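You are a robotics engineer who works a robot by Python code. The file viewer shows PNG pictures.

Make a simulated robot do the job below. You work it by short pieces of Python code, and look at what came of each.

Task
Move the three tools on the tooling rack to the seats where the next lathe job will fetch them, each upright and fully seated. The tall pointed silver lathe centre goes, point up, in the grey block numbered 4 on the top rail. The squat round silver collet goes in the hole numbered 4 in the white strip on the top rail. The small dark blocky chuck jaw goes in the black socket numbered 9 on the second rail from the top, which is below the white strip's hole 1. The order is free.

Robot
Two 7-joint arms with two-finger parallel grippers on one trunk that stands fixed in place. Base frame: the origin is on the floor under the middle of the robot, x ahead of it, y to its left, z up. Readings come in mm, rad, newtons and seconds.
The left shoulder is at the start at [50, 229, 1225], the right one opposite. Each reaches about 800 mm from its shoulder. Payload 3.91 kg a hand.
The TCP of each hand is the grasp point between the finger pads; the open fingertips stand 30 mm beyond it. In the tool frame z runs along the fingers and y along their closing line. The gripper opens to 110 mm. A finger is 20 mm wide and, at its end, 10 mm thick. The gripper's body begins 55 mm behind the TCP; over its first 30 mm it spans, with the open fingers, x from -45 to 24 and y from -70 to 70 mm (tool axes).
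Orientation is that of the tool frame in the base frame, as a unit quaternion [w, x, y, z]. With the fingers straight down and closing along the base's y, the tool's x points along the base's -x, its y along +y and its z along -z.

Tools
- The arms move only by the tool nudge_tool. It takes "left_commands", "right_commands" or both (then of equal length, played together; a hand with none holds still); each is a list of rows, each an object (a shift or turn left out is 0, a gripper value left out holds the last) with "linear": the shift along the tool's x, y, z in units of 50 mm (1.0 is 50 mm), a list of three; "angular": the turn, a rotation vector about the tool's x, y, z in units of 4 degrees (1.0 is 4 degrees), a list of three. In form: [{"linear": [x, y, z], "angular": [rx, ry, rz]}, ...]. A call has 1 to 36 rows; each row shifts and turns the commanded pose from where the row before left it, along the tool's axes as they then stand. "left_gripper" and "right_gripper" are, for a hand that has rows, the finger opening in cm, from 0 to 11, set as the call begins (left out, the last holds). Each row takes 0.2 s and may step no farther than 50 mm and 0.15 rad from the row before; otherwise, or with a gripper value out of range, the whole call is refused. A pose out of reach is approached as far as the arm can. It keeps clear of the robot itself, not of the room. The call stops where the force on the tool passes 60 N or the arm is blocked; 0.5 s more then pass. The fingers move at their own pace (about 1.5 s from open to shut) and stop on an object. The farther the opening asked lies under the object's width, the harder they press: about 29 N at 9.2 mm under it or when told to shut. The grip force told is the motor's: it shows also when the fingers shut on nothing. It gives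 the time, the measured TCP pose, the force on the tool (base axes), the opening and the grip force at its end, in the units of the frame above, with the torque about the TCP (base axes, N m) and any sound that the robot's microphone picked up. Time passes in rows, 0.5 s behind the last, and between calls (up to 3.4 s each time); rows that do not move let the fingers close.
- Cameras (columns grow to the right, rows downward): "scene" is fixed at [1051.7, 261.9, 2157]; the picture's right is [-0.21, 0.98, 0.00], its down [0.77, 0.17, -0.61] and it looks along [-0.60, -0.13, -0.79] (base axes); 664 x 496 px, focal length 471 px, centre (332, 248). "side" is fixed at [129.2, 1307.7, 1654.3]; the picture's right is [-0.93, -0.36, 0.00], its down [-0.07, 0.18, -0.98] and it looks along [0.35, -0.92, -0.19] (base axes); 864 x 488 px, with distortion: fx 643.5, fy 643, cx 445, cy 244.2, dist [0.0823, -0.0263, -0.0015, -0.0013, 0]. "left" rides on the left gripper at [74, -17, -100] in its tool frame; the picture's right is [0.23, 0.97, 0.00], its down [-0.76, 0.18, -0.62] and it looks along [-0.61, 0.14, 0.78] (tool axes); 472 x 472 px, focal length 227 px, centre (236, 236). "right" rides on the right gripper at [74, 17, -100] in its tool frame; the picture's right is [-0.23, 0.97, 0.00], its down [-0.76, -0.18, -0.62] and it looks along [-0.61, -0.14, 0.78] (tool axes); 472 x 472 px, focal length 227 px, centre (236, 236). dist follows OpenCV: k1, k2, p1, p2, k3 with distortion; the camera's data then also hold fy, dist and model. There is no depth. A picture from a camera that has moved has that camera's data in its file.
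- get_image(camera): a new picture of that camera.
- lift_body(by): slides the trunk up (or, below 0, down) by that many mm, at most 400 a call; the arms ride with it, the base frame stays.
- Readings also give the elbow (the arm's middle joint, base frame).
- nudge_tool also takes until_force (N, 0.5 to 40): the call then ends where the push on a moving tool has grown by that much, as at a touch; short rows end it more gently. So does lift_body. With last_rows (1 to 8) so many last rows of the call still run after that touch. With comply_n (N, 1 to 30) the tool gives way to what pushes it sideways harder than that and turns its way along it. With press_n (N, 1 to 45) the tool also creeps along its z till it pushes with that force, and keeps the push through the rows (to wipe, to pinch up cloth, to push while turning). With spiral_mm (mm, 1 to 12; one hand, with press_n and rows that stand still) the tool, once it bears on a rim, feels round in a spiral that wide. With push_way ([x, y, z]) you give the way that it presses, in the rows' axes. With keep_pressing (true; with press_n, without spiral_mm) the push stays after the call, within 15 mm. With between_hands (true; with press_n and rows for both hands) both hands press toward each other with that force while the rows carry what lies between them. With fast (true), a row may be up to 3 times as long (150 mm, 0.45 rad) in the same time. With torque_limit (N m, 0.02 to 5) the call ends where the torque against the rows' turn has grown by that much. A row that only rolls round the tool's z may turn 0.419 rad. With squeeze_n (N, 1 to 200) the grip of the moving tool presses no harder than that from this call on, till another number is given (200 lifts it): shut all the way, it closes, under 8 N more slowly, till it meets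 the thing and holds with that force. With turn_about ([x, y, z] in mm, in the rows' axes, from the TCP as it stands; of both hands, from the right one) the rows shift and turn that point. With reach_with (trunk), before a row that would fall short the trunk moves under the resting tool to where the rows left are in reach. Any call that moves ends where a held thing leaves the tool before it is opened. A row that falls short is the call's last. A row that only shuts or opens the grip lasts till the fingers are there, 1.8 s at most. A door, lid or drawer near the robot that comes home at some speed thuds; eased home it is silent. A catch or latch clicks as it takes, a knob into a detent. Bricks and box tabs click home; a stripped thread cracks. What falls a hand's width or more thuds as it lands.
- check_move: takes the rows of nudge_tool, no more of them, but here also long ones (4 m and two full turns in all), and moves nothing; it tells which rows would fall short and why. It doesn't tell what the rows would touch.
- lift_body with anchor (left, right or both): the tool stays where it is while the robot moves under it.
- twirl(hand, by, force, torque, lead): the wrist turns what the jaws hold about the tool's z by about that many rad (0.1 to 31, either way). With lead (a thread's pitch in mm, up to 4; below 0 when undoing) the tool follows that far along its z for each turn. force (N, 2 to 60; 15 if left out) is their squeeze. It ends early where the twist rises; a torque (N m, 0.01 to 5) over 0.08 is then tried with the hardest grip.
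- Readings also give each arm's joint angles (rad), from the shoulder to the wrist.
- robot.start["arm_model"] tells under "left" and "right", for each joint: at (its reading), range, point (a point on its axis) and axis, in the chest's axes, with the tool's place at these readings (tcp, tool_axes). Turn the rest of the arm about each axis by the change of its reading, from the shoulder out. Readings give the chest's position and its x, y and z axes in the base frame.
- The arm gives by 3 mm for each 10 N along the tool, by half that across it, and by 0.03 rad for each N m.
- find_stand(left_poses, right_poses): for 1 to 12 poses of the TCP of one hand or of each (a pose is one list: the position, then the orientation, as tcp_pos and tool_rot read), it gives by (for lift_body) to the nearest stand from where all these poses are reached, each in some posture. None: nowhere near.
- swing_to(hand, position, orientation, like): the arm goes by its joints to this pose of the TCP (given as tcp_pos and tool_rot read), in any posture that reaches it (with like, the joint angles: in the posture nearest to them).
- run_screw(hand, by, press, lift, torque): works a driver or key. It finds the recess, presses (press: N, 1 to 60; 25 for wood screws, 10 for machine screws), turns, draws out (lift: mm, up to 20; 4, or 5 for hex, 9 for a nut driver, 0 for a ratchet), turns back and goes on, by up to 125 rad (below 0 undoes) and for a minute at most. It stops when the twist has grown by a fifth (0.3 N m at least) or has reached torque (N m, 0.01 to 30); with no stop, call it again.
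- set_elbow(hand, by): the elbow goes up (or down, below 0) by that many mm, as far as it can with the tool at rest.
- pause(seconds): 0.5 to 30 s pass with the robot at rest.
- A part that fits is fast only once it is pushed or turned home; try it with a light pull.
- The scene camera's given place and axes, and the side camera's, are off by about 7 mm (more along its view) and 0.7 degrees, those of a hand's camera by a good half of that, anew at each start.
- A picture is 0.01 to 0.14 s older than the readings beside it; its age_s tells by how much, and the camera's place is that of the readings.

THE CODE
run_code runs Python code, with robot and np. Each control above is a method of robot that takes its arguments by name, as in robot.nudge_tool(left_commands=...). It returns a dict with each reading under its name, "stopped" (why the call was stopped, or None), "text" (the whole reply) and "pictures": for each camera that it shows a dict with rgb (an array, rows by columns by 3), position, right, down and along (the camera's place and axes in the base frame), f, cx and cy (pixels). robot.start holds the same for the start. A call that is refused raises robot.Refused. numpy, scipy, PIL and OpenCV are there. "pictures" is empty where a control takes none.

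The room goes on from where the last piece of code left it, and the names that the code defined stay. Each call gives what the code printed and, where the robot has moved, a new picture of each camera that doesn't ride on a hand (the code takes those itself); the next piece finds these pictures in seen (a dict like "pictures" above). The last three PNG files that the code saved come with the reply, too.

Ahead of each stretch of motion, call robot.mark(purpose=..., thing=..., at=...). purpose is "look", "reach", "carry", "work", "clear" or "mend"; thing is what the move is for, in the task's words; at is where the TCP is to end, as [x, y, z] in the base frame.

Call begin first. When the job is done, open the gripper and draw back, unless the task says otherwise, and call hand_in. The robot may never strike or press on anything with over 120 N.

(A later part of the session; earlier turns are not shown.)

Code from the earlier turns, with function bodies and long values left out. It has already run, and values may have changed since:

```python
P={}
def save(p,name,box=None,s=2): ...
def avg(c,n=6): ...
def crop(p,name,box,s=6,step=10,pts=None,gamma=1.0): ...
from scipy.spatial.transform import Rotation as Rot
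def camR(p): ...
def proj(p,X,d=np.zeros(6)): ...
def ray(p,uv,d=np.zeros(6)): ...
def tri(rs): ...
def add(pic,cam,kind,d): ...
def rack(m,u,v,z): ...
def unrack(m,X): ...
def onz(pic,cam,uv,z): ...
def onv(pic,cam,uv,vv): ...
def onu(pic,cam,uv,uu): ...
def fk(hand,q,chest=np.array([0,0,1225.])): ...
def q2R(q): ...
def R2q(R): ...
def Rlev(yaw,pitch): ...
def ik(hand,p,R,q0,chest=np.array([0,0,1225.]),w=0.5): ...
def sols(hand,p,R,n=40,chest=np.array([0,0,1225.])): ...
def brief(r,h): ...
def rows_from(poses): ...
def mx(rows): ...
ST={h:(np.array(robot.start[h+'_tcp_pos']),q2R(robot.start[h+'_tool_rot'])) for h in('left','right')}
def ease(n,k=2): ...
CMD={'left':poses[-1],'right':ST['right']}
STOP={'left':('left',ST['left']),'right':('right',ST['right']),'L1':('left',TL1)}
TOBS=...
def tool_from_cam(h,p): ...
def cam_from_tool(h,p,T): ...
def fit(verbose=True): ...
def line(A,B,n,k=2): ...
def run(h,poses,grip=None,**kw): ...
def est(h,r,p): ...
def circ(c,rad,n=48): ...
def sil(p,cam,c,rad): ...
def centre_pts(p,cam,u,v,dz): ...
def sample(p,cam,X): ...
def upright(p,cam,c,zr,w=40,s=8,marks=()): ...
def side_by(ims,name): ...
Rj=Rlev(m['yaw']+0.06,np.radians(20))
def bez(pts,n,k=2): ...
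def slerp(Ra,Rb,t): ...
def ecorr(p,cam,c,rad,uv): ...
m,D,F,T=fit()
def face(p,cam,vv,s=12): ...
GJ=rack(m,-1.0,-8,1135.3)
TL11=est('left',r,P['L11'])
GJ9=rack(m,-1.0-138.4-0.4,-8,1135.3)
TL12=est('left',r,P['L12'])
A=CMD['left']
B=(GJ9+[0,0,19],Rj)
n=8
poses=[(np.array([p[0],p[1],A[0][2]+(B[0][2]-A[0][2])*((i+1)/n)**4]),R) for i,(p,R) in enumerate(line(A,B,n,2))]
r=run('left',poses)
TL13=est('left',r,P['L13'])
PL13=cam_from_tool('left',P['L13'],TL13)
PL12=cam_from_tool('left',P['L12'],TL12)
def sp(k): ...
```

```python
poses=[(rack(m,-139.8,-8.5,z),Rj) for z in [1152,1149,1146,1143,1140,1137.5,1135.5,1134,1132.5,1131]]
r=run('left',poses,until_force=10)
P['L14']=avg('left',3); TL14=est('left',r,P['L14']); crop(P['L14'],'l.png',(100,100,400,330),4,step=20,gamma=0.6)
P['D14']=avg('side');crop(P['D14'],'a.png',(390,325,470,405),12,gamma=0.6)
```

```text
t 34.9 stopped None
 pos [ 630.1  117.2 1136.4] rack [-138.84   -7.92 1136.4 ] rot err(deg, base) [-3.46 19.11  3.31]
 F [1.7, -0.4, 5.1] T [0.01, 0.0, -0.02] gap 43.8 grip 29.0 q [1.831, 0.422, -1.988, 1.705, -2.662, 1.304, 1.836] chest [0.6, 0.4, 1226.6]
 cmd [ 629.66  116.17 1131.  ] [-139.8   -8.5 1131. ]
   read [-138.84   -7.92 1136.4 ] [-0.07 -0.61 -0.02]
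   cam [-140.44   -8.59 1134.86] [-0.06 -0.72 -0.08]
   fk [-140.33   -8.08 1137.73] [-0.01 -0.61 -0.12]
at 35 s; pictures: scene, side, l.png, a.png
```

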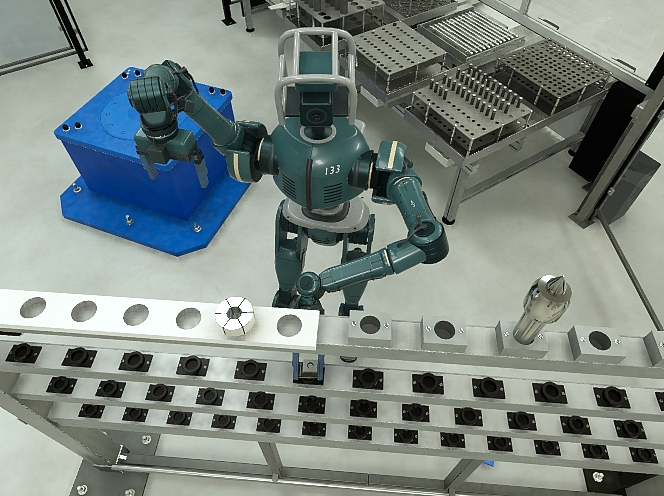

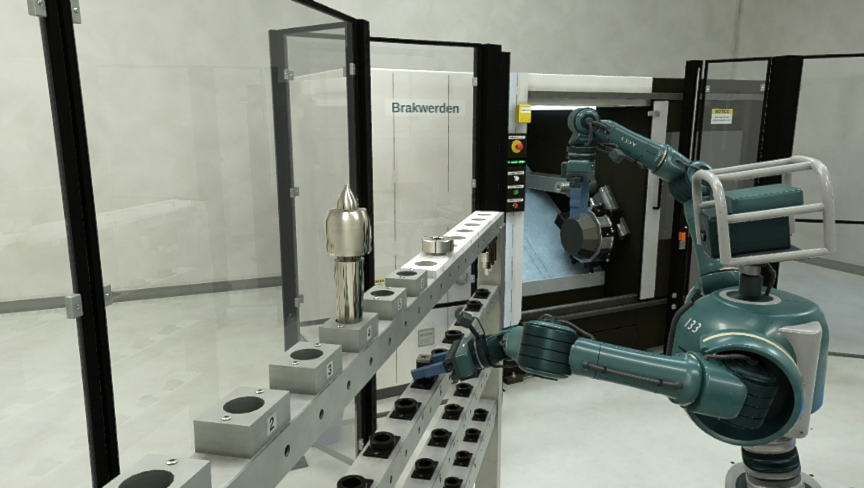

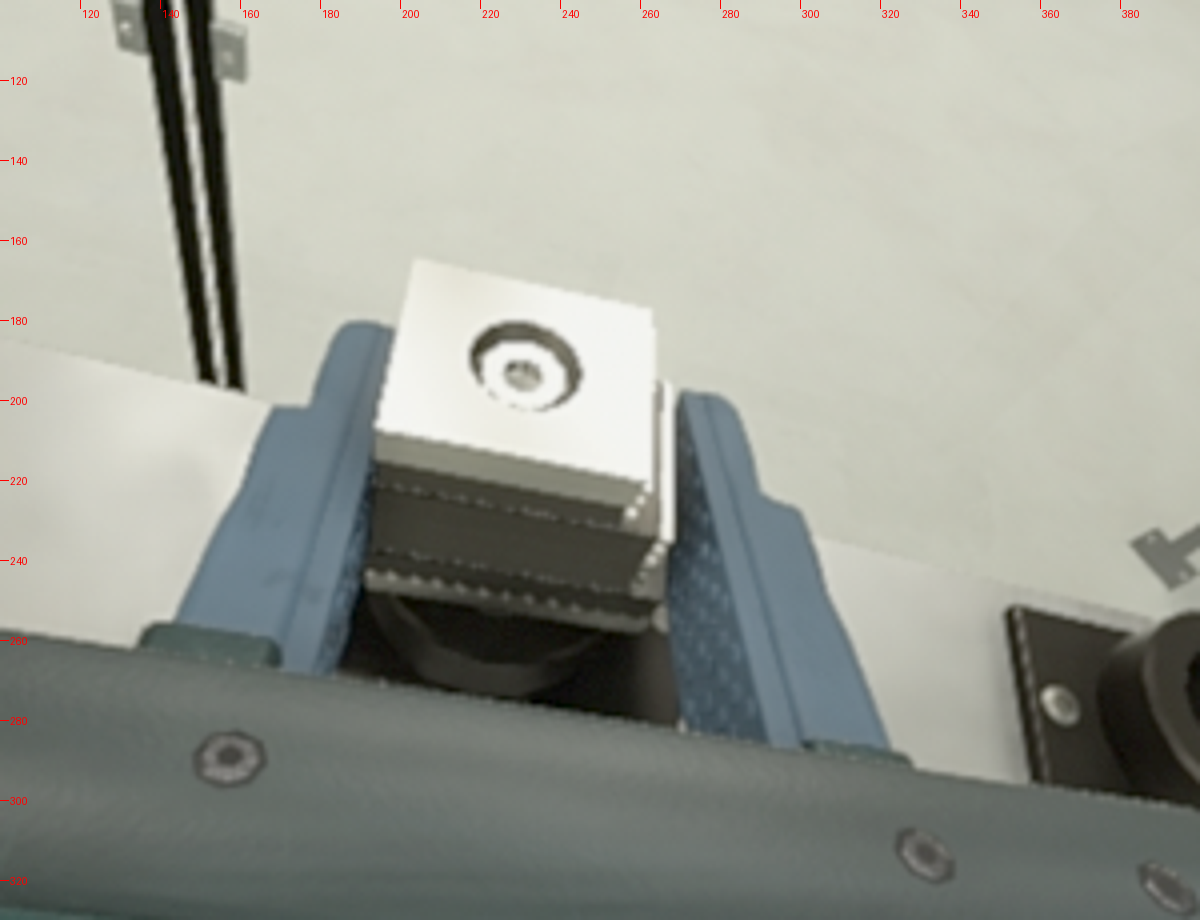

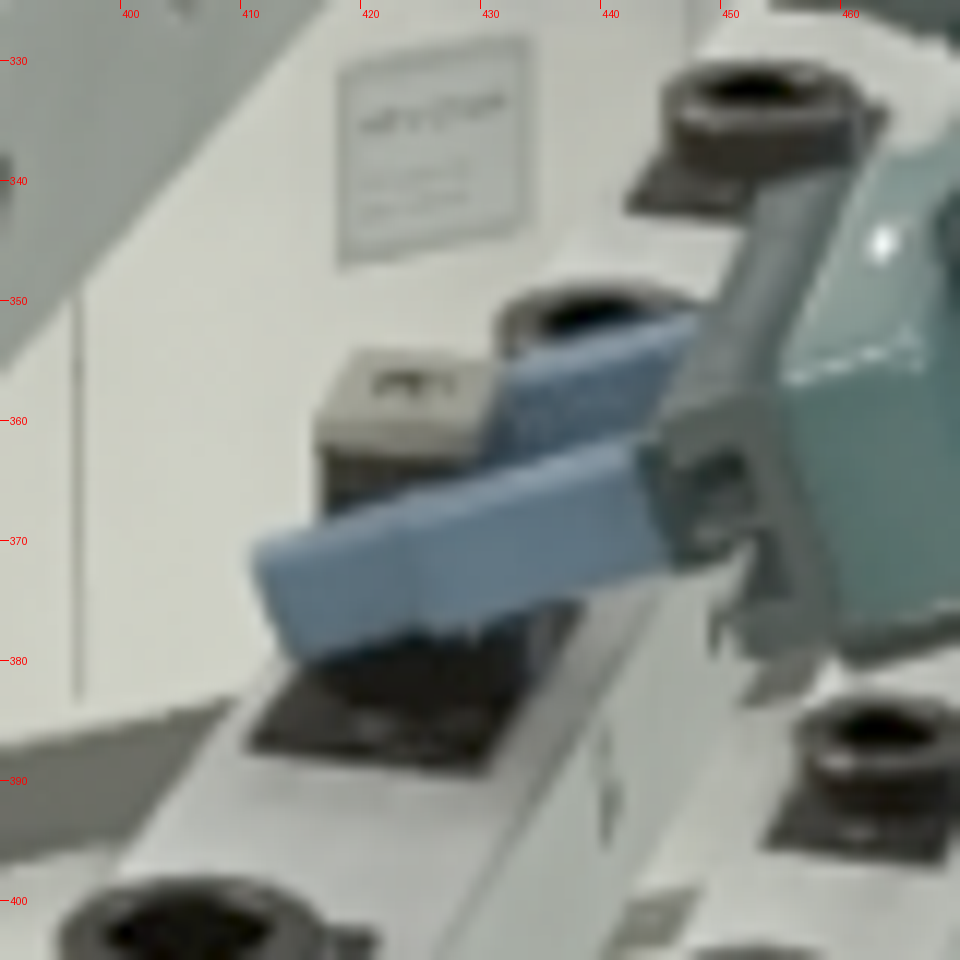

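```python
out=rack(m,-146,-125,1180)
robot.mark(purpose='clear',thing='chuck jaw',at=out.tolist())
up=(rack(m,-139.8,-8.5,1134),Rj)
r=run('left',[up,up],grip=7.0)
if r['left_finger_gap']>60:
    r=run('left',line(up,(out,Rj),6))
    P['L15']=avg('left'); TL15=est('left',r,P['L15']); save(P['L15'],'l.png',s=2)
    P['D15']=avg('side');P['S15']=avg('scene')
    PL15=cam_from_tool('left',P['L15'],TL15)
    crop(P['L15'],'a.png',(180,100,280,205),9,gamma=0.5,pts=proj(PL15,np.vstack([sp(9),rack(m,*(F[('pt','jaw')]-[m['ps'],0,0]))]),D['left']))
```

```text
t 35.5 stopped None
 pos [ 629.4  116.8 1135.3] rack [-139.14   -8.67 1135.3 ] rot err(deg, base) [-3.57 19.51  3.24]
 F [0.1, 0.8, -0.6] T [-0.01, -0.01, 0.02] gap 69.8 grip 0.0 q [1.831, 0.424, -1.986, 1.703, -2.653, 1.3, 1.831] chest [0.6, 0.4, 1226.5]
 cmd [ 629.66  116.17 1134.  ] [-139.8   -8.5 1134. ]
t 37.1 stopped None
 pos [ 515.6   94.3 1180.8] rack [-145.55 -124.5  1180.8 ] rot err(deg, base) [-3.57 19.51  3.08]
 F [-0.4, -0.2, 0.7] T [0.02, 0.03, 0.01] gap 69.8 grip 0.0 q [1.965, 0.452, -1.897, 2.108, -2.515, 1.639, 1.92] chest [-0.0, -0.9, 1224.8]
 cmd [ 515.17   93.78 1180.  ] [-146. -125. 1180.]
   read [-145.55 -124.5  1180.8 ] [-0.23 -0.22 -0.24]
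   cam [-146.32 -125.39 1180.28] [-0.09 -0.26 -0.05]
   fk [-145.21 -125.29 1181.55] [-0.18 -0.18 -0.02]
at 37 s; pictures: scene, side, l.png, a.png
```

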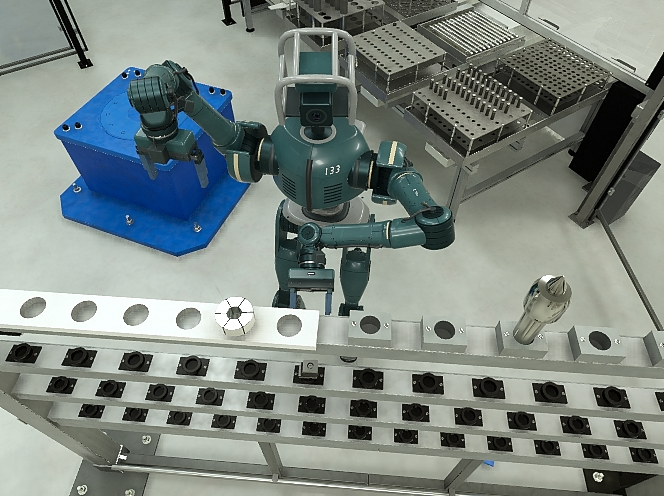

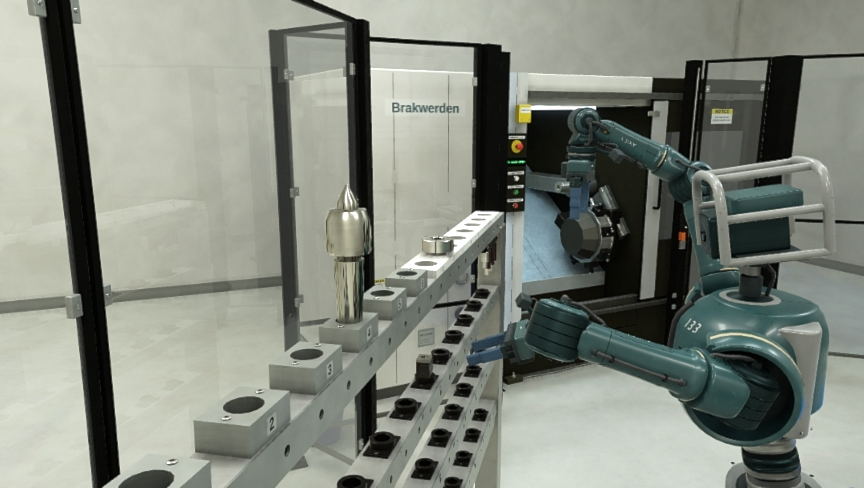

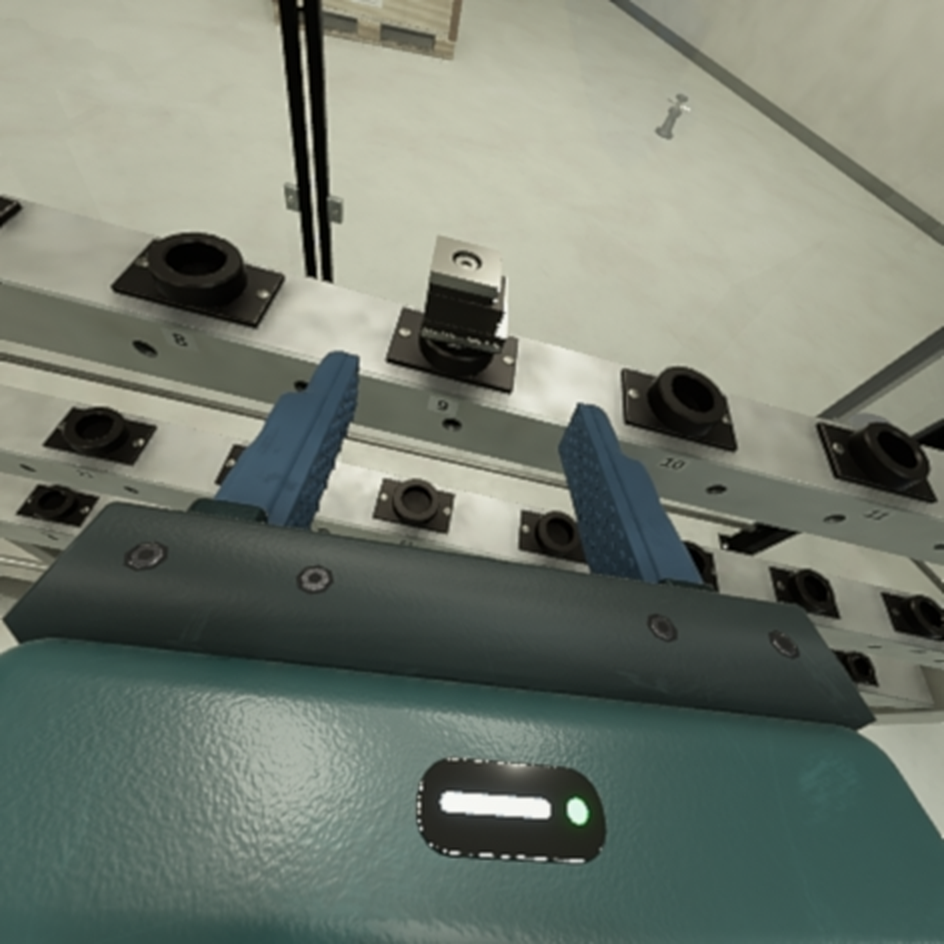

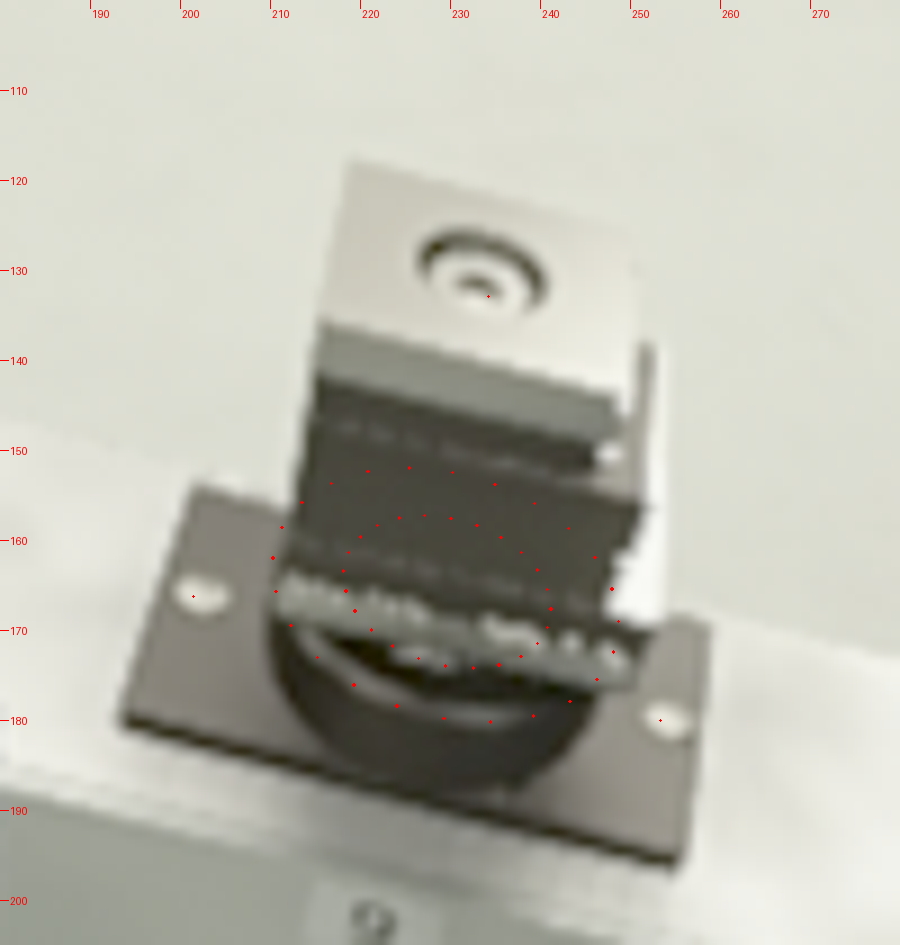

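```python
CMD['right']=(np.array([386.1,-229.1,1453.2]),ST['right'][1])
p0,R0=CMD['right']
for pitch in [0,8]:
    Rk=Rlev(m['yaw'],np.radians(pitch))
    preK=rack(m,-267.9,-110,1395)
    rv=Rot.from_matrix(R0.T@Rk).as_rotvec(); a=np.linalg.norm(rv)
    for v in [rv,rv/a*(a-2*np.pi)]:
        poses=[(p0+(preK-p0)*t,R0@Rot.from_rotvec(v*t).as_matrix()) for t in ease(24)]
        rest=[(rack(m,-267.9,4,1371),Rk),(rack(m,-267.9,4,1410),Rk),(rack(m,-468.7,4,1410),Rk),(rack(m,-468.7,4,1367),Rk),(rack(m,-468.7,-120,1400),Rk)]
        txt=robot.check_move(right_commands=rows_from(poses+rest))['text']; print(pitch,v,mx(rows_from(poses)),txt[:300])
        if txt.startswith('every'):
            q=np.array(robot.start['right_joint angles'])
            for i,(p,R) in enumerate(poses+rest):
                q,e=ik('right',p,R,q)
                if i%4==0 or i>24: print(i,q,round(e,1),R[:,2],unrack(m,p+30*R[:,2]))
```

```text
0 [-2.15  0.15  2.15] (np.float64(12.1123360580548), np.float64(0.13830401760925473), 24) every row is in reach
0 [ 2.86  0.4  -2.4   1.13 -0.53  2.01 -2.69] 0.0 [ 0.  0. -1.] [-447.72 -297.84 1423.2 ]
4 [ 2.83  0.44 -2.42  1.13 -0.32  1.83 -2.36] 0.0 [ 0.02  0.29 -0.96] [-414.75 -270.36 1416.54]
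8 [ 2.86  0.55 -2.48  1.32 -0.13  1.41 -1.98] 0.0 [ 0.18  0.6  -0.78] [-373.51 -230.37 1411.2 ]
12 [ 2.93  0.62 -2.55  1.61  0.01  0.84 -1.68] 0.0 [ 0.42  0.74 -0.52] [-337.65 -188.21 1408.39]
16 [ 2.95  0.58 -2.57  1.88  0.1   0.18 -1.34] 0.0 [ 0.7   0.67 -0.26] [-308.12 -146.28 1405.81]
20 [ 2.89  0.35 -2.51  1.97  0.4  -0.45 -1.07] 0.0 [ 0.91  0.41 -0.06] [-283.97 -106.89 1401.07]
24 [ 2.81  0.11 -2.43  1.87  0.73 -0.8  -0.9 ] 0.0 [0.99 0.14 0.  ] [-267.9  -80.  1395. ]
25 [ 2.5  -0.01 -2.49  1.43  0.65 -0.66 -0.93] 0.0 [ 0.99  0.14 -0.  ] [-267.9   34.  1371. ]
26 [ 2.56 -0.03 -2.51  1.36  0.79 -0.58 -1.05] 0.0 [ 0.99  0.14 -0.  ] [-267.9   34.  1410. ]
27 [ 2.52  0.47 -2.52  1.43  0.43 -0.37 -1.1 ] 0.0 [ 0.99  0.14 -0.  ] [-468.7   34.  1410. ]
28 [ 2.43  0.54 -2.46  1.51  0.28 -0.47 -1.05] 0.0 [ 0.99  0.14 -0.  ] [-468.7   34.  1367. ]
29 [ 2.82  0.75 -2.57  1.97  0.47 -0.59 -1.22] 0.0 [ 0.99  0.14 -0.  ] [-468.7  -90.  1400. ]
0 [ 2.29 -0.16 -2.29] (np.float64(12.112336058054805), np.float64(0.1472953145352731), 24) right hand would fall short: row 5, 6, 7, 8, 9, 10, 11, 12, 13, 14, 15, 16, 17, 18, 19, 20, 21, 22, 23, 24, 25, 26, 27, 28, 29 (row 5: joint 6, 7 at its end (1 is at the shoulder); short by 4.0 mm and 0.052 rad; another posture of the arm reaches the last pose; with reach_with the robot looks for a 
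8 [-1.99  0.14  2.29] (np.float64(12.1123360580548), np.float64(0.13800109570747882), 24) every row is in reach
0 [ 2.86  0.4  -2.4   1.13 -0.53  2.01 -2.69] 0.0 [ 0.  0. -1.] [-447.72 -297.84 1423.2 ]
4 [ 2.83  0.43 -2.43  1.13 -0.33  1.84 -2.35] 0.0 [ 0.02  0.27 -0.96] [-415.38 -270.42 1416.36]
8 [ 2.87  0.51 -2.49  1.3  -0.14  1.44 -1.94] 0.0 [ 0.18  0.55 -0.81] [-374.78 -230.54 1410.27]
12 [ 2.94  0.56 -2.57  1.57 -0.03  0.9  -1.58] 0.0 [ 0.42  0.69 -0.59] [-339.16 -188.5  1406.37]
16 [ 2.97  0.53 -2.57  1.82 -0.17  0.3  -1.  ] 0.0 [ 0.69  0.63 -0.36] [-309.39 -146.64 1402.67]
20 [ 2.73  0.5  -2.24  1.91 -2.12  0.54  1.32] 0.0 [ 0.9   0.39 -0.19] [-284.6  -107.24 1397.12]
24 [ 2.62  0.3  -2.14  1.81 -2.2   0.92  1.78] 0.0 [ 0.98  0.14 -0.14] [-267.9   -80.29 1390.82]
25 [ 2.37  0.14 -2.2   1.38 -2.26  0.73  1.7 ] 0.0 [ 0.98  0.14 -0.14] [-267.9    33.71 1366.82]
26 [ 2.41  0.13 -2.18  1.29 -2.11  0.71  1.54] 0.0 [ 0.98  0.14 -0.14] [-267.9    33.71 1405.82]
27 [ 2.45  0.53 -2.34  1.36 -2.07  0.41  1.29] 0.0 [ 0.98  0.14 -0.14] [-468.7    33.71 1405.82]
28 [ 2.36  0.6  -2.26  1.46 -2.33  0.47  1.45] 0.0 [ 0.98  0.14 -0.14] [-468.7    33.71 1362.82]
29 [ 2.68  0.86 -2.29  1.91 -2.23  0.67  1.37] 0.0 [ 0.98  0.14 -0.14] [-468.7   -90.29 1395.82]
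8 [ 2.13 -0.15 -2.45] (np.float64(12.112336058054803), np.float64(0.1475982364370489), 24) right hand would fall short: row 5, 6, 7, 8, 9, 10, 11, 12, 13, 14, 15, 16, 17, 18, 19, 20, 21, 22, 23, 24, 25, 26, 27, 28, 29 (row 5: joint 6, 7 at its end (1 is at the shoulder); short by 8.0 mm and 0.087 rad; another posture of the arm reaches the last pose; with reach_with the robot looks for a
at 37 s; pictures: scene, side
```

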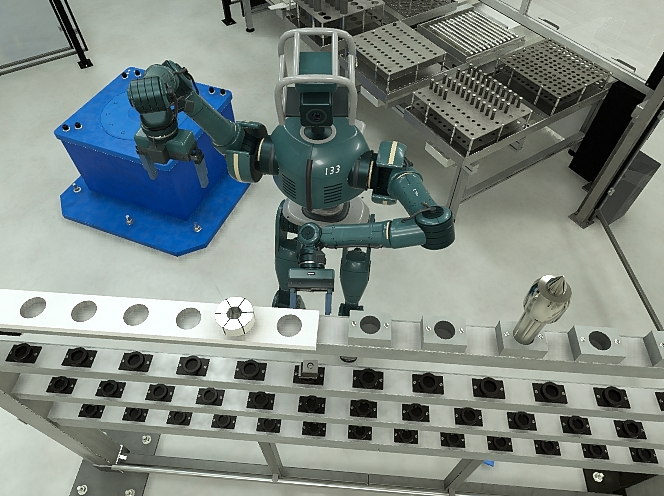

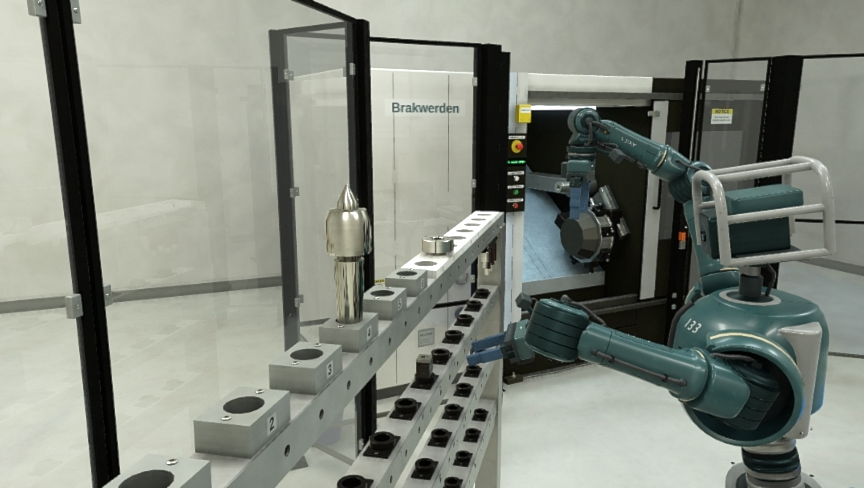

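```python
Rk=Rlev(m['yaw'],np.radians(6))
v=Rot.from_matrix(R0.T@Rk).as_rotvec()
poses=[]
for t in ease(25)[1:]:
    R=R0@Rot.from_rotvec(v*t).as_matrix(); ax=np.cross([0,0,1],R[:,2]); ax/=np.linalg.norm(ax)
    poses.append((p0+(preK-p0)*t,Rot.from_rotvec(ax*np.radians(9)*np.sin(np.pi*t**2)).as_matrix()@R))
poses[-1]=(preK,Rk)
rest=[(rack(m,-267.9,4,1371),Rk),(rack(m,-267.9,4,1410),Rk),(rack(m,-468.7,4,1410),Rk),(rack(m,-468.7,4,1367),Rk),(rack(m,-468.7,-120,1400),Rk)]
txt=robot.check_move(right_commands=rows_from([CMD['right']]+poses+rest))['text']; print(txt,mx(rows_from([CMD['right']]+poses)))
if txt=='every row is in reach':
    robot.mark(purpose='reach',thing='collet',at=rack(m,-267.9,4,1370).tolist())
    r=run('right',poses); rR1=r
    P['R1']=avg('right'); TR1=est('right',r,P['R1']); save(P['R1'],'l.png',s=2.4)
```

```text
every row is in reach (np.float64(11.585712751182852), np.float64(0.145798820397308), 25)
t 42.5 stopped None
 pos [ 548.4  -24.5 1395.9] rack [-267.76 -108.59 1395.9 ] rot err(deg, base) [-0.56  5.73  0.1 ]
 F [0.0, 1.0, -0.5] T [0.03, 0.02, -0.07] gap 110.1 grip 0.1 q [2.473, 0.37, -1.983, 1.824, -2.318, 1.051, 1.716] chest [0.2, -0.8, 1224.8]
 cmd [ 547.02  -24.84 1395.  ] [-267.9 -110.  1395. ]
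   read [-267.76 -108.59 1395.9 ] [ 0.28 -0.21  0.09]
   cam [-268.46 -109.28 1394.23] [ 0.27 -0.22  0.12]
   fk [-268.5  -109.01 1396.16] [ 0.22 -0.23 -0.08]
at 43 s; pictures: scene, side, l.png
```

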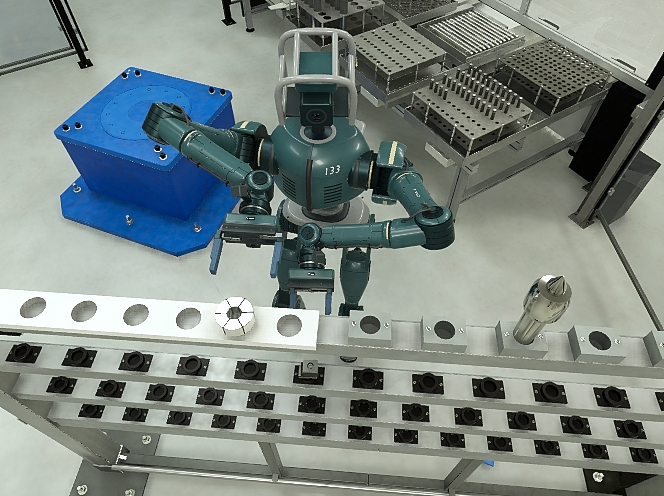

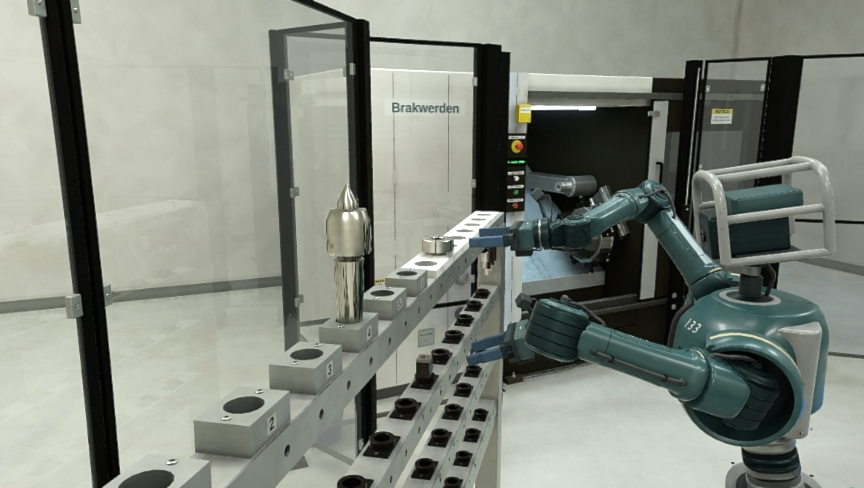

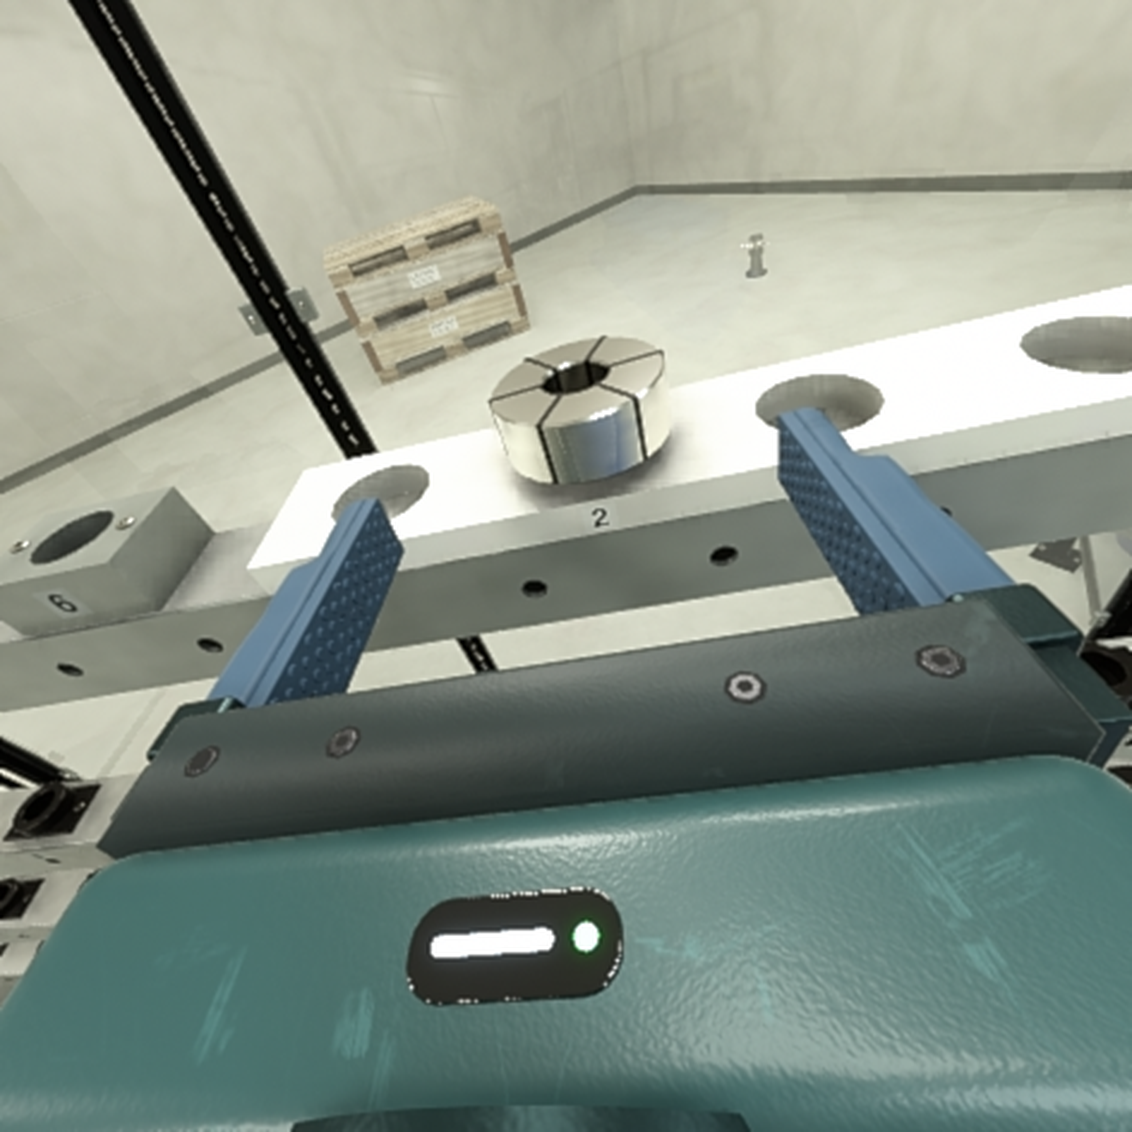

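```python
PR1=cam_from_tool('right',P['R1'],TR1)
tips=np.array([TR1[0]+TR1[1]@np.array([sx*9.3,sy*55,30]) for sx in(1,-1) for sy in(1,-1)])
h3=onz('scene','scene',(188.6,318.5),m['zh']); print(h3)
def hp(): return np.vstack([tips]+[rack(m,*F[k]) for k in F if k[0] in('hc','bc') or k[1] in('collet','s6+','s6-')]+[circ(rack(m,*c),24.3,24) for c in(F[('hole',1)],h3,F[('hole',4)])]+[circ(rack(m,*F[('pt','collet')]),36.3,24)])
pts=hp()
crop(P['R1'],'a.png',(190,125,380,230),7,pts=proj(PR1,pts,D['right']))
crop(P['R1'],'b.png',(0,180,190,280),7,pts=proj(PR1,pts,D['right']))
crop(P['R1'],'c.png',(400,110,472,180),12,pts=proj(PR1,pts,D['right']))
```

```text
[-363.9     4.62 1350.84]
at 43 s; pictures: a.png, b.png, c.png
```

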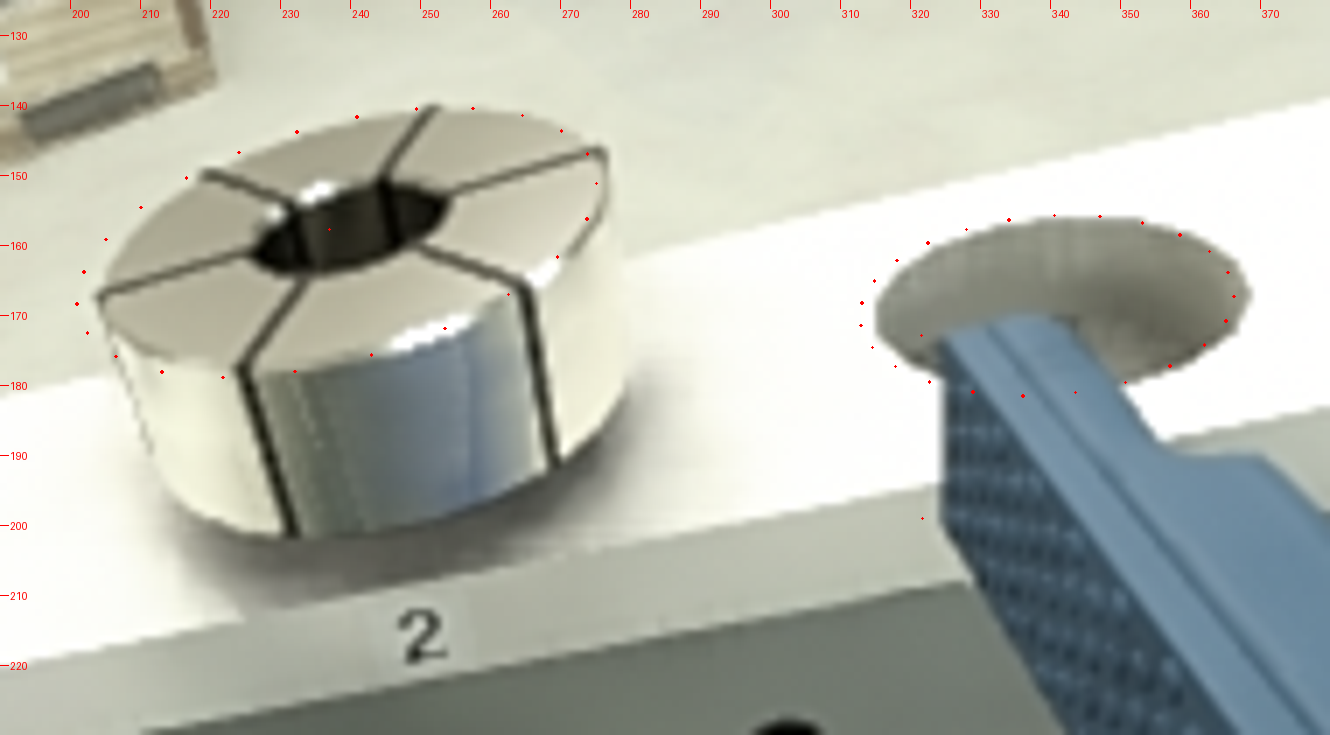

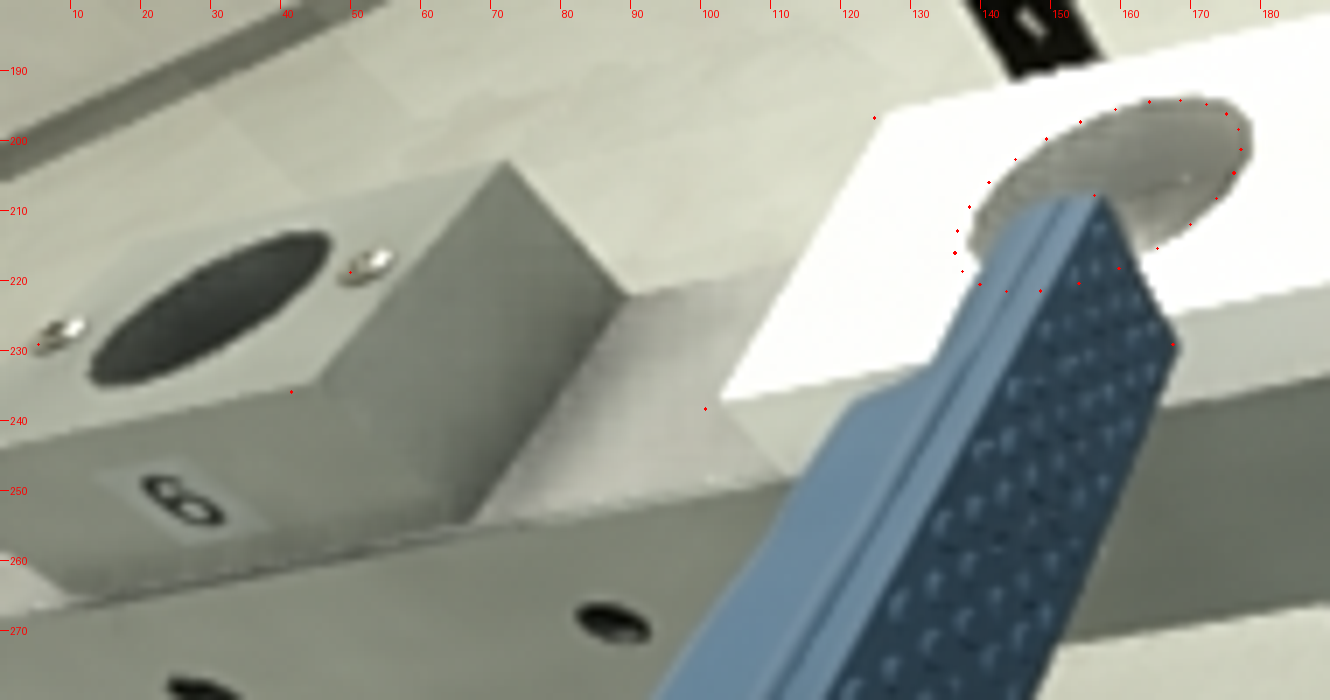

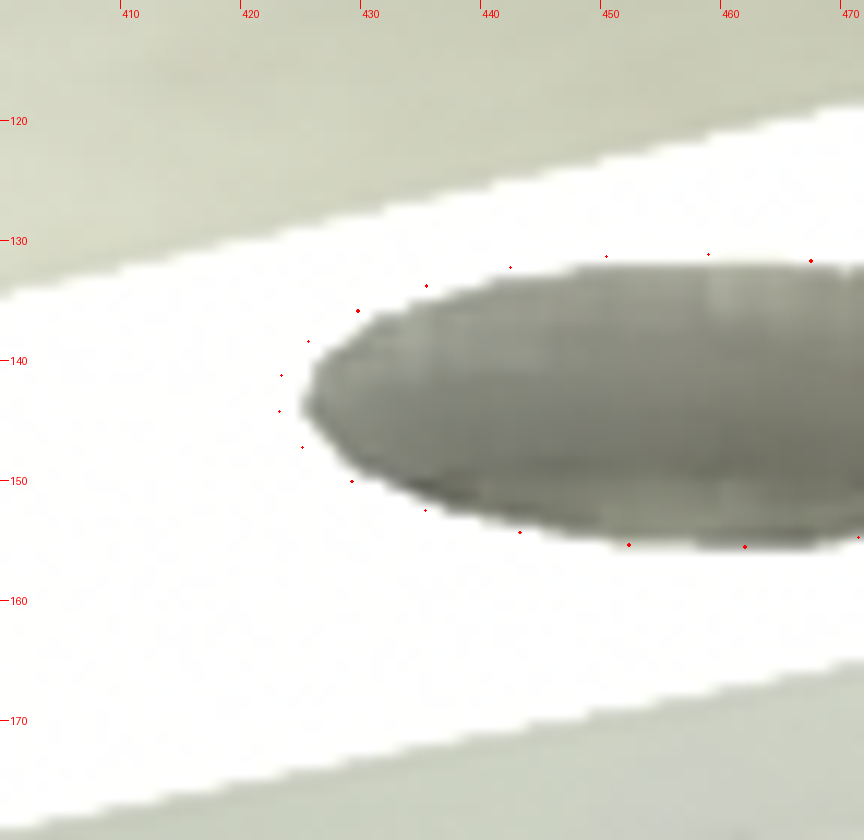

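```python
STOP['R1']=('right',(np.array(rR1['right_tcp_pos']),q2R(rR1['right_tool_rot'])))
add('R1','right','pt',{'collet':(239.9,157.0),'s6+':(8.6,227.7),'s6-':(52.3,218.1)})
add('R1','right','hole',{3:ecorr(PR1,'right',rack(m,*h3),24.3,(341.9,168.65)),1:ecorr(PR1,'right',rack(m,*F[('hole',1)]),24.3,(158.6,207.4)),4:proj(PR1,rack(m,*F[('hole',4)]),D['right'])[0]+[1.8,0.5]})
add('R1','right','blk',{6:ecorr(PR1,'right',rack(m,*F[('blk',6)]),19.3,(30.1,224.1))})
add('R1','right','hc',{'b':(126.9,195.4),'f':(102.9,237.4)})
add('R1','right','bc',{'6f-':(44.6,234.7)})
TOBS+=[('R1','right',(9.3,55,30),(324.4,172.4)),('R1','right',(-9.3,55,30),(324.3,199.9)),('R1','right',(9.3,-55,30),(157.6,207.7)),('R1','right',(-9.3,-55,30),(169,229.3))]
m,D,F,T=fit()
P['R1f']=cam_from_tool('right',P['R1'],T['R1']); K=F[('pt','collet')]
a=onz('R1f','right',(224.6,177.7),K[2]); print('slit top',a,np.linalg.norm(a[:2]-K[:2]),'bottom',onv('R1f','right',(231.7,201.7),a[1]))
```

```text
res scene ('bc', '4b-') [0.76 1.02]
res side ('sock3', 9) [0.66 0.5 ]
res side ('hole', 1) [-0.68  0.13]
res side ('bc', '4b-') [ 1.52 -0.54]
res L9 ('sock3', 8) [0.74 0.37]
cost 105.03213839007545 414
{'x0': (619.0177, 0.506), 'y0': (255.7167, 0.414), 'yaw': (0.1403, 0.001), 'ps': (138.6418, 0.192), 'z2': (1114.8911, 0.623), 'z3': (912.3708, 0.958), 'vb': (0.1697, 0.436), 'zb': (1366.4284, 0.425), 'vh': (4.4406, 0.436), 'zh': (1350.512, 0.44)}
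scene [ 4.4   1.03 -6.33] [-0.18 -0.09  0.02]
side [-0.52 -2.88  6.77] [-0.44 -0.15 -0.38]
left [ 0.58 -0.31 -0.66] [-0.21  0.29  0.1 ]
right [-1.2   0.48 -3.58] [ 0.18 -0.36 -0.17]
('bc', '4b-') [ 234.02   30.85 1366.39] [ 616.83  491.75 1366.39]
('bc', '5f+') [ 167.46  -28.51 1366.45] [ 567.37  417.54 1366.45]
('bc', '6f+') [  27.73  -28.83 1366.43] [ 586.59  279.14 1366.43]
('bc', '6f-') [ -51.34  -28.62 1366.4 ] [ 597.86  200.87 1366.4 ]
('blk', 3) [ 412.48    0.21 1366.44] [ 561.53  664.17 1366.44]
('blk', 4) [ 273.35    0.19 1366.43] [ 580.98  526.41 1366.43]
('blk', 5) [ 127.68    0.16 1366.44] [ 601.32  382.16 1366.44]
('blk', 6) [ -11.77    0.12 1366.44] [ 620.78  244.08 1366.44]
('hc', 'b') [-111.4    45.2  1350.54] [ 679.36  151.73 1350.54]
('hc', 'f') [-111.72  -32.07 1350.52] [ 602.88  140.61 1350.52]
('hole', 1) [-166.43    4.35 1350.51] [ 646.6    91.53 1350.51]
('hole', 3) [-364.29    4.45 1350.51] [ 674.38 -104.37 1350.51]
('hole', 4) [-468.74    4.49 1350.49] [ 689.02 -207.79 1350.49]
('hole', 5) [-574.06    4.46 1350.5 ] [ 703.73 -312.08 1350.5 ]
('hole', 6) [-678.07    4.45 1350.51] [ 718.26 -415.06 1350.51]
('pt', 'collet') [-268.38    4.72 1385.25] [ 661.23   -9.37 1385.25]
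('pt', 'jaw') [   3.66   -0.25 1154.23] [ 618.26  259.31 1154.23]
('pt', 'k7-') [ 107.29   -0.14 1103.94] [ 603.87  361.93 1103.94]
('pt', 'k8+') [  29.82   -0.1  1103.36] [ 614.74  285.23 1103.36]
('pt', 'k8-') [ -30.64   -0.04 1103.42] [ 623.26  225.37 1103.42]
('pt', 'k9+') [-108.45   -0.51 1103.65] [ 633.68  148.26 1103.65]
('pt', 's5+') [ 158.41    0.08 1367.46] [ 596.94  412.58 1367.46]
('pt', 's6+') [  18.76    0.13 1367.4 ] [ 616.52  274.31 1367.4 ]
('pt', 's6-') [ -42.69    0.46 1367.42] [ 625.45  213.51 1367.42]
('pt', 'tip') [ -11.78   -0.02 1561.66] [ 620.64  244.05 1561.66]
left [ 385.56  228.15 1453.56] read [ 385.1  229.9 1453.8] cam [ 386.18  227.6  1452.99] [-0.02  0.01  0.02]
right [ 386.19 -229.07 1453.21] read [ 386.  -228.3 1452.8] cam [ 386.23 -230.21 1453.52] [-0.   -0.02 -0.  ]
L1 [ 488.95  223.37 1479.67] read [ 488.4  224.  1480.7] cam [ 488.51  222.3  1480.15] [-0.03 -0.13 -0.  ]
L9 [ 515.62  234.23 1169.64] read [ 515.7  234.3 1170. ] cam [ 515.7   233.95 1169.07] [ 0.14 -0.1   0.03]
R1 [ 547.65  -24.84 1395.45] read [ 548.4  -24.5 1395.9] cam [ 547.81  -25.29 1394.23] [-0.01 -0.01  0.03]
slit top [-254.03  -27.96 1385.25] 35.68955124840932 bottom [-253.83  -27.96 1359.24]
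at 43 s; pictures: none, as the robot has not moved
```

```python
GK=rack(m,-268.3,4,1372)
robot.mark(purpose='reach',thing='collet',at=GK.tolist())
pp,e=bez([CMD['right'][0],rack(m,-268.3,-55,1376),GK],7)
r=run('right',[(p,Rk) for p in pp],grip=9.0)
P['R2']=avg('right',3); TR2=est('right',r,P['R2']); save(P['R2'],'l.png',s=2)
P['S16']=avg('scene');crop(P['S16'],'b.png',(180,270,300,350),8)
```

```text
t 44.3 stopped None
 pos [ 661.6   -8.4 1373.1] rack [-267.48    5.22 1373.1 ] rot err(deg, base) [-0.65  5.81  0.  ]
 F [0.5, -0.2, -1.0] T [-0.01, 0.02, -0.01] gap 89.8 grip 0.1 q [2.258, 0.204, -2.044, 1.389, -2.396, 0.827, 1.646] chest [1.0, -1.4, 1225.1]
 cmd [ 660.5    -9.39 1372.  ] [-268.3    4.  1372. ]
   read [-267.48    5.22 1373.1 ] [ 0.19 -0.13  0.02]
   cam [-267.68    5.05 1371.11] [ 0.23 -0.22  0.01]
   fk [-267.73    4.77 1370.91] [ 0.19 -0.14  0.05]
at 44 s; pictures: scene, side, l.png, b.png
```

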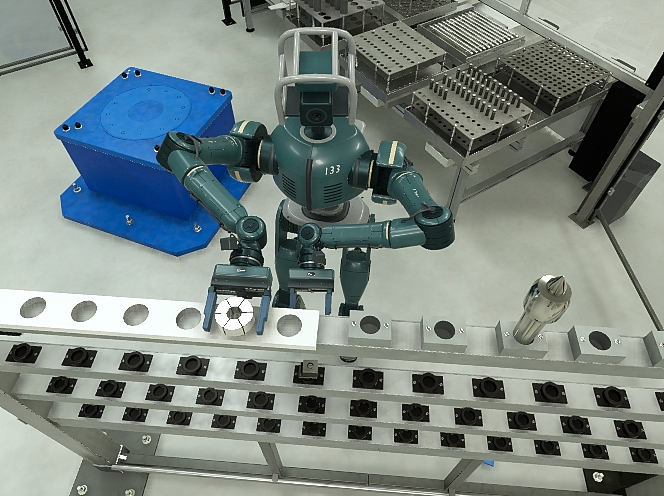

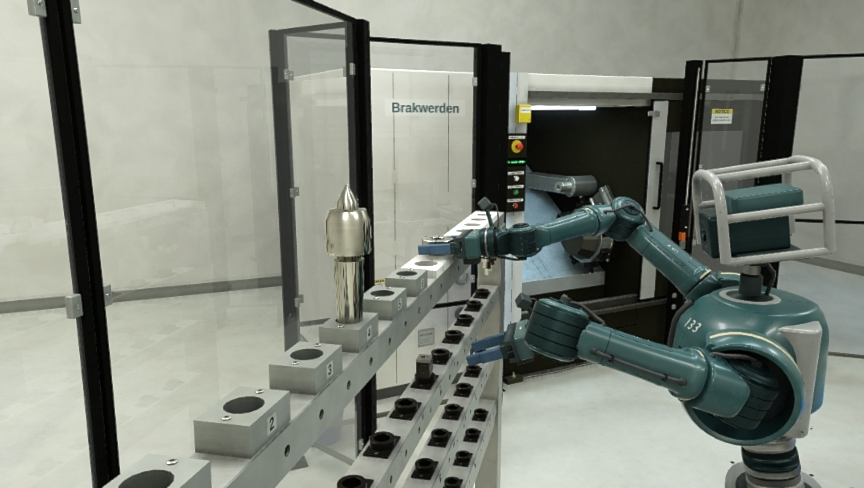

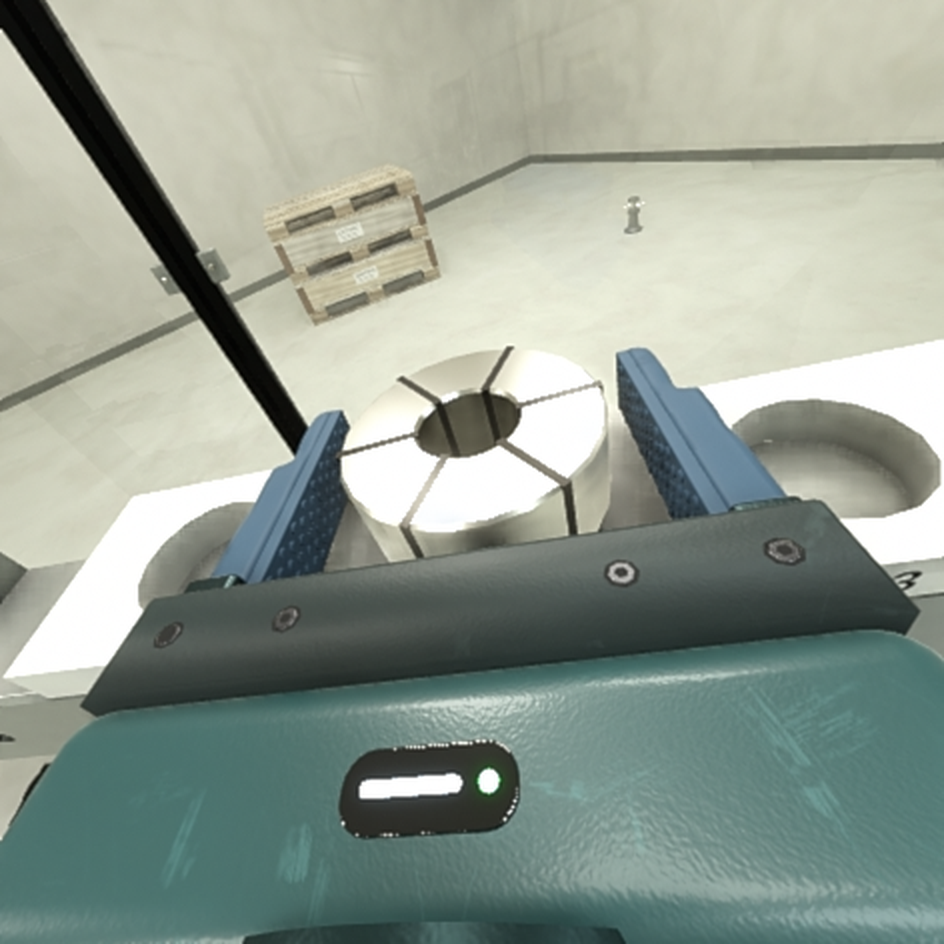

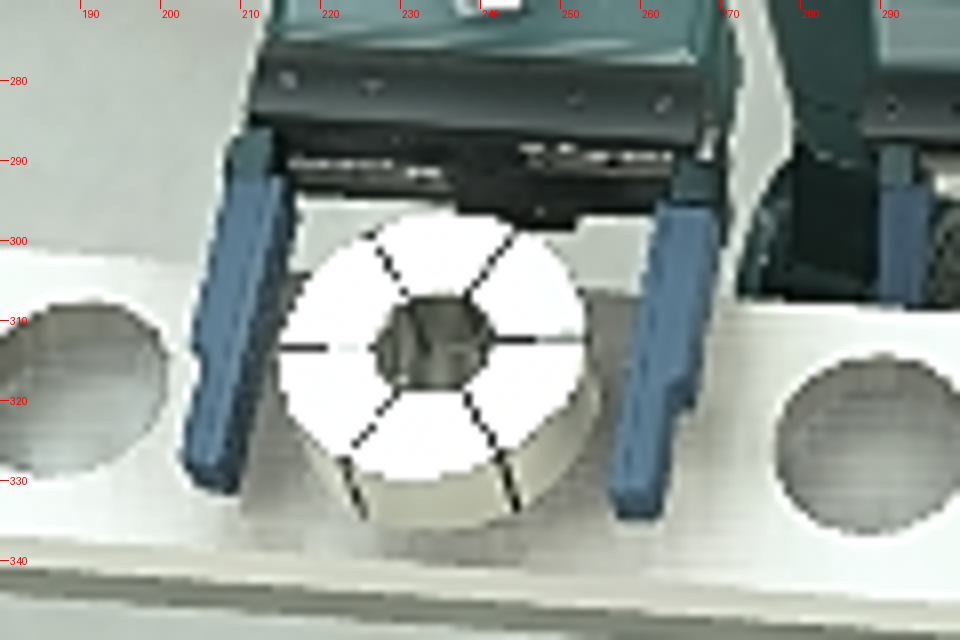

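```python
r=run('right',[CMD['right']],grip=0)
P['R3']=avg('right',3); TR3=est('right',r,P['R3']); P['S17']=avg('scene')
GK4=rack(m,-268.3-200.4,3.8,1372)
if 66<r['right_finger_gap']<75 and np.linalg.norm(r['right_wrist_force'])<6:
    robot.mark(purpose='carry',thing='collet',at=GK4.tolist())
    r=run('right',line(CMD['right'],(GK+[0,0,38],Rk),6))
    P['R4']=avg('right',3); TR4=est('right',r,P['R4']); save(P['R4'],'l.png',s=2)
    P['D18']=avg('side');P['S18']=avg('scene');crop(P['D18'],'a.png',(400,195,490,280),11)
    save(P['R3'],'l2.png',s=2)
```

```text
t 45.5 stopped None
 pos [ 661.5   -8.8 1373. ] rack [-267.86    5.07 1373.  ] rot err(deg, base) [-0.65  5.72 -0.  ]
 F [-0.9, -0.6, -0.3] T [-0.08, -0.1, 0.0] gap 71.1 grip 29.0 q [2.258, 0.206, -2.042, 1.391, -2.396, 0.829, 1.646] chest [1.0, -1.4, 1225.1]
 cmd [ 660.5    -9.39 1372.  ] [-268.3    4.  1372. ]
   read [-267.86    5.07 1373.  ] [ 0.19 -0.22  0.01]
   cam [-267.93    4.9  1371.1 ] [ 0.26 -0.21  0.  ]
   fk [-268.13    4.34 1371.2 ] [ 0.29 -0.12  0.01]
t 47.7 stopped None
 pos [ 661.1  -10.3 1409.5] rack [-269.29    4.46 1409.5 ] rot err(deg, base) [-0.58  5.89  0.08]
 F [0.2, 0.2, -8.5] T [0.0, 0.03, 0.02] gap 71.2 grip 29.3 q [2.313, 0.188, -2.028, 1.314, -2.267, 0.796, 1.527] chest [0.8, 0.3, 1225.5]
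 cmd [ 660.5    -9.39 1410.  ] [-268.3    4.  1410. ]
   read [-269.29    4.46 1409.5 ] [ 0.27 -0.05  0.09]
   cam [-269.23    2.47 1408.76] [ 0.18 -0.21  0.06]
   fk [-268.03    3.03 1411.89] [ 0.22 -0.25  0.06]
at 48 s; pictures: scene, side, l.png, a.png, l2.png
```

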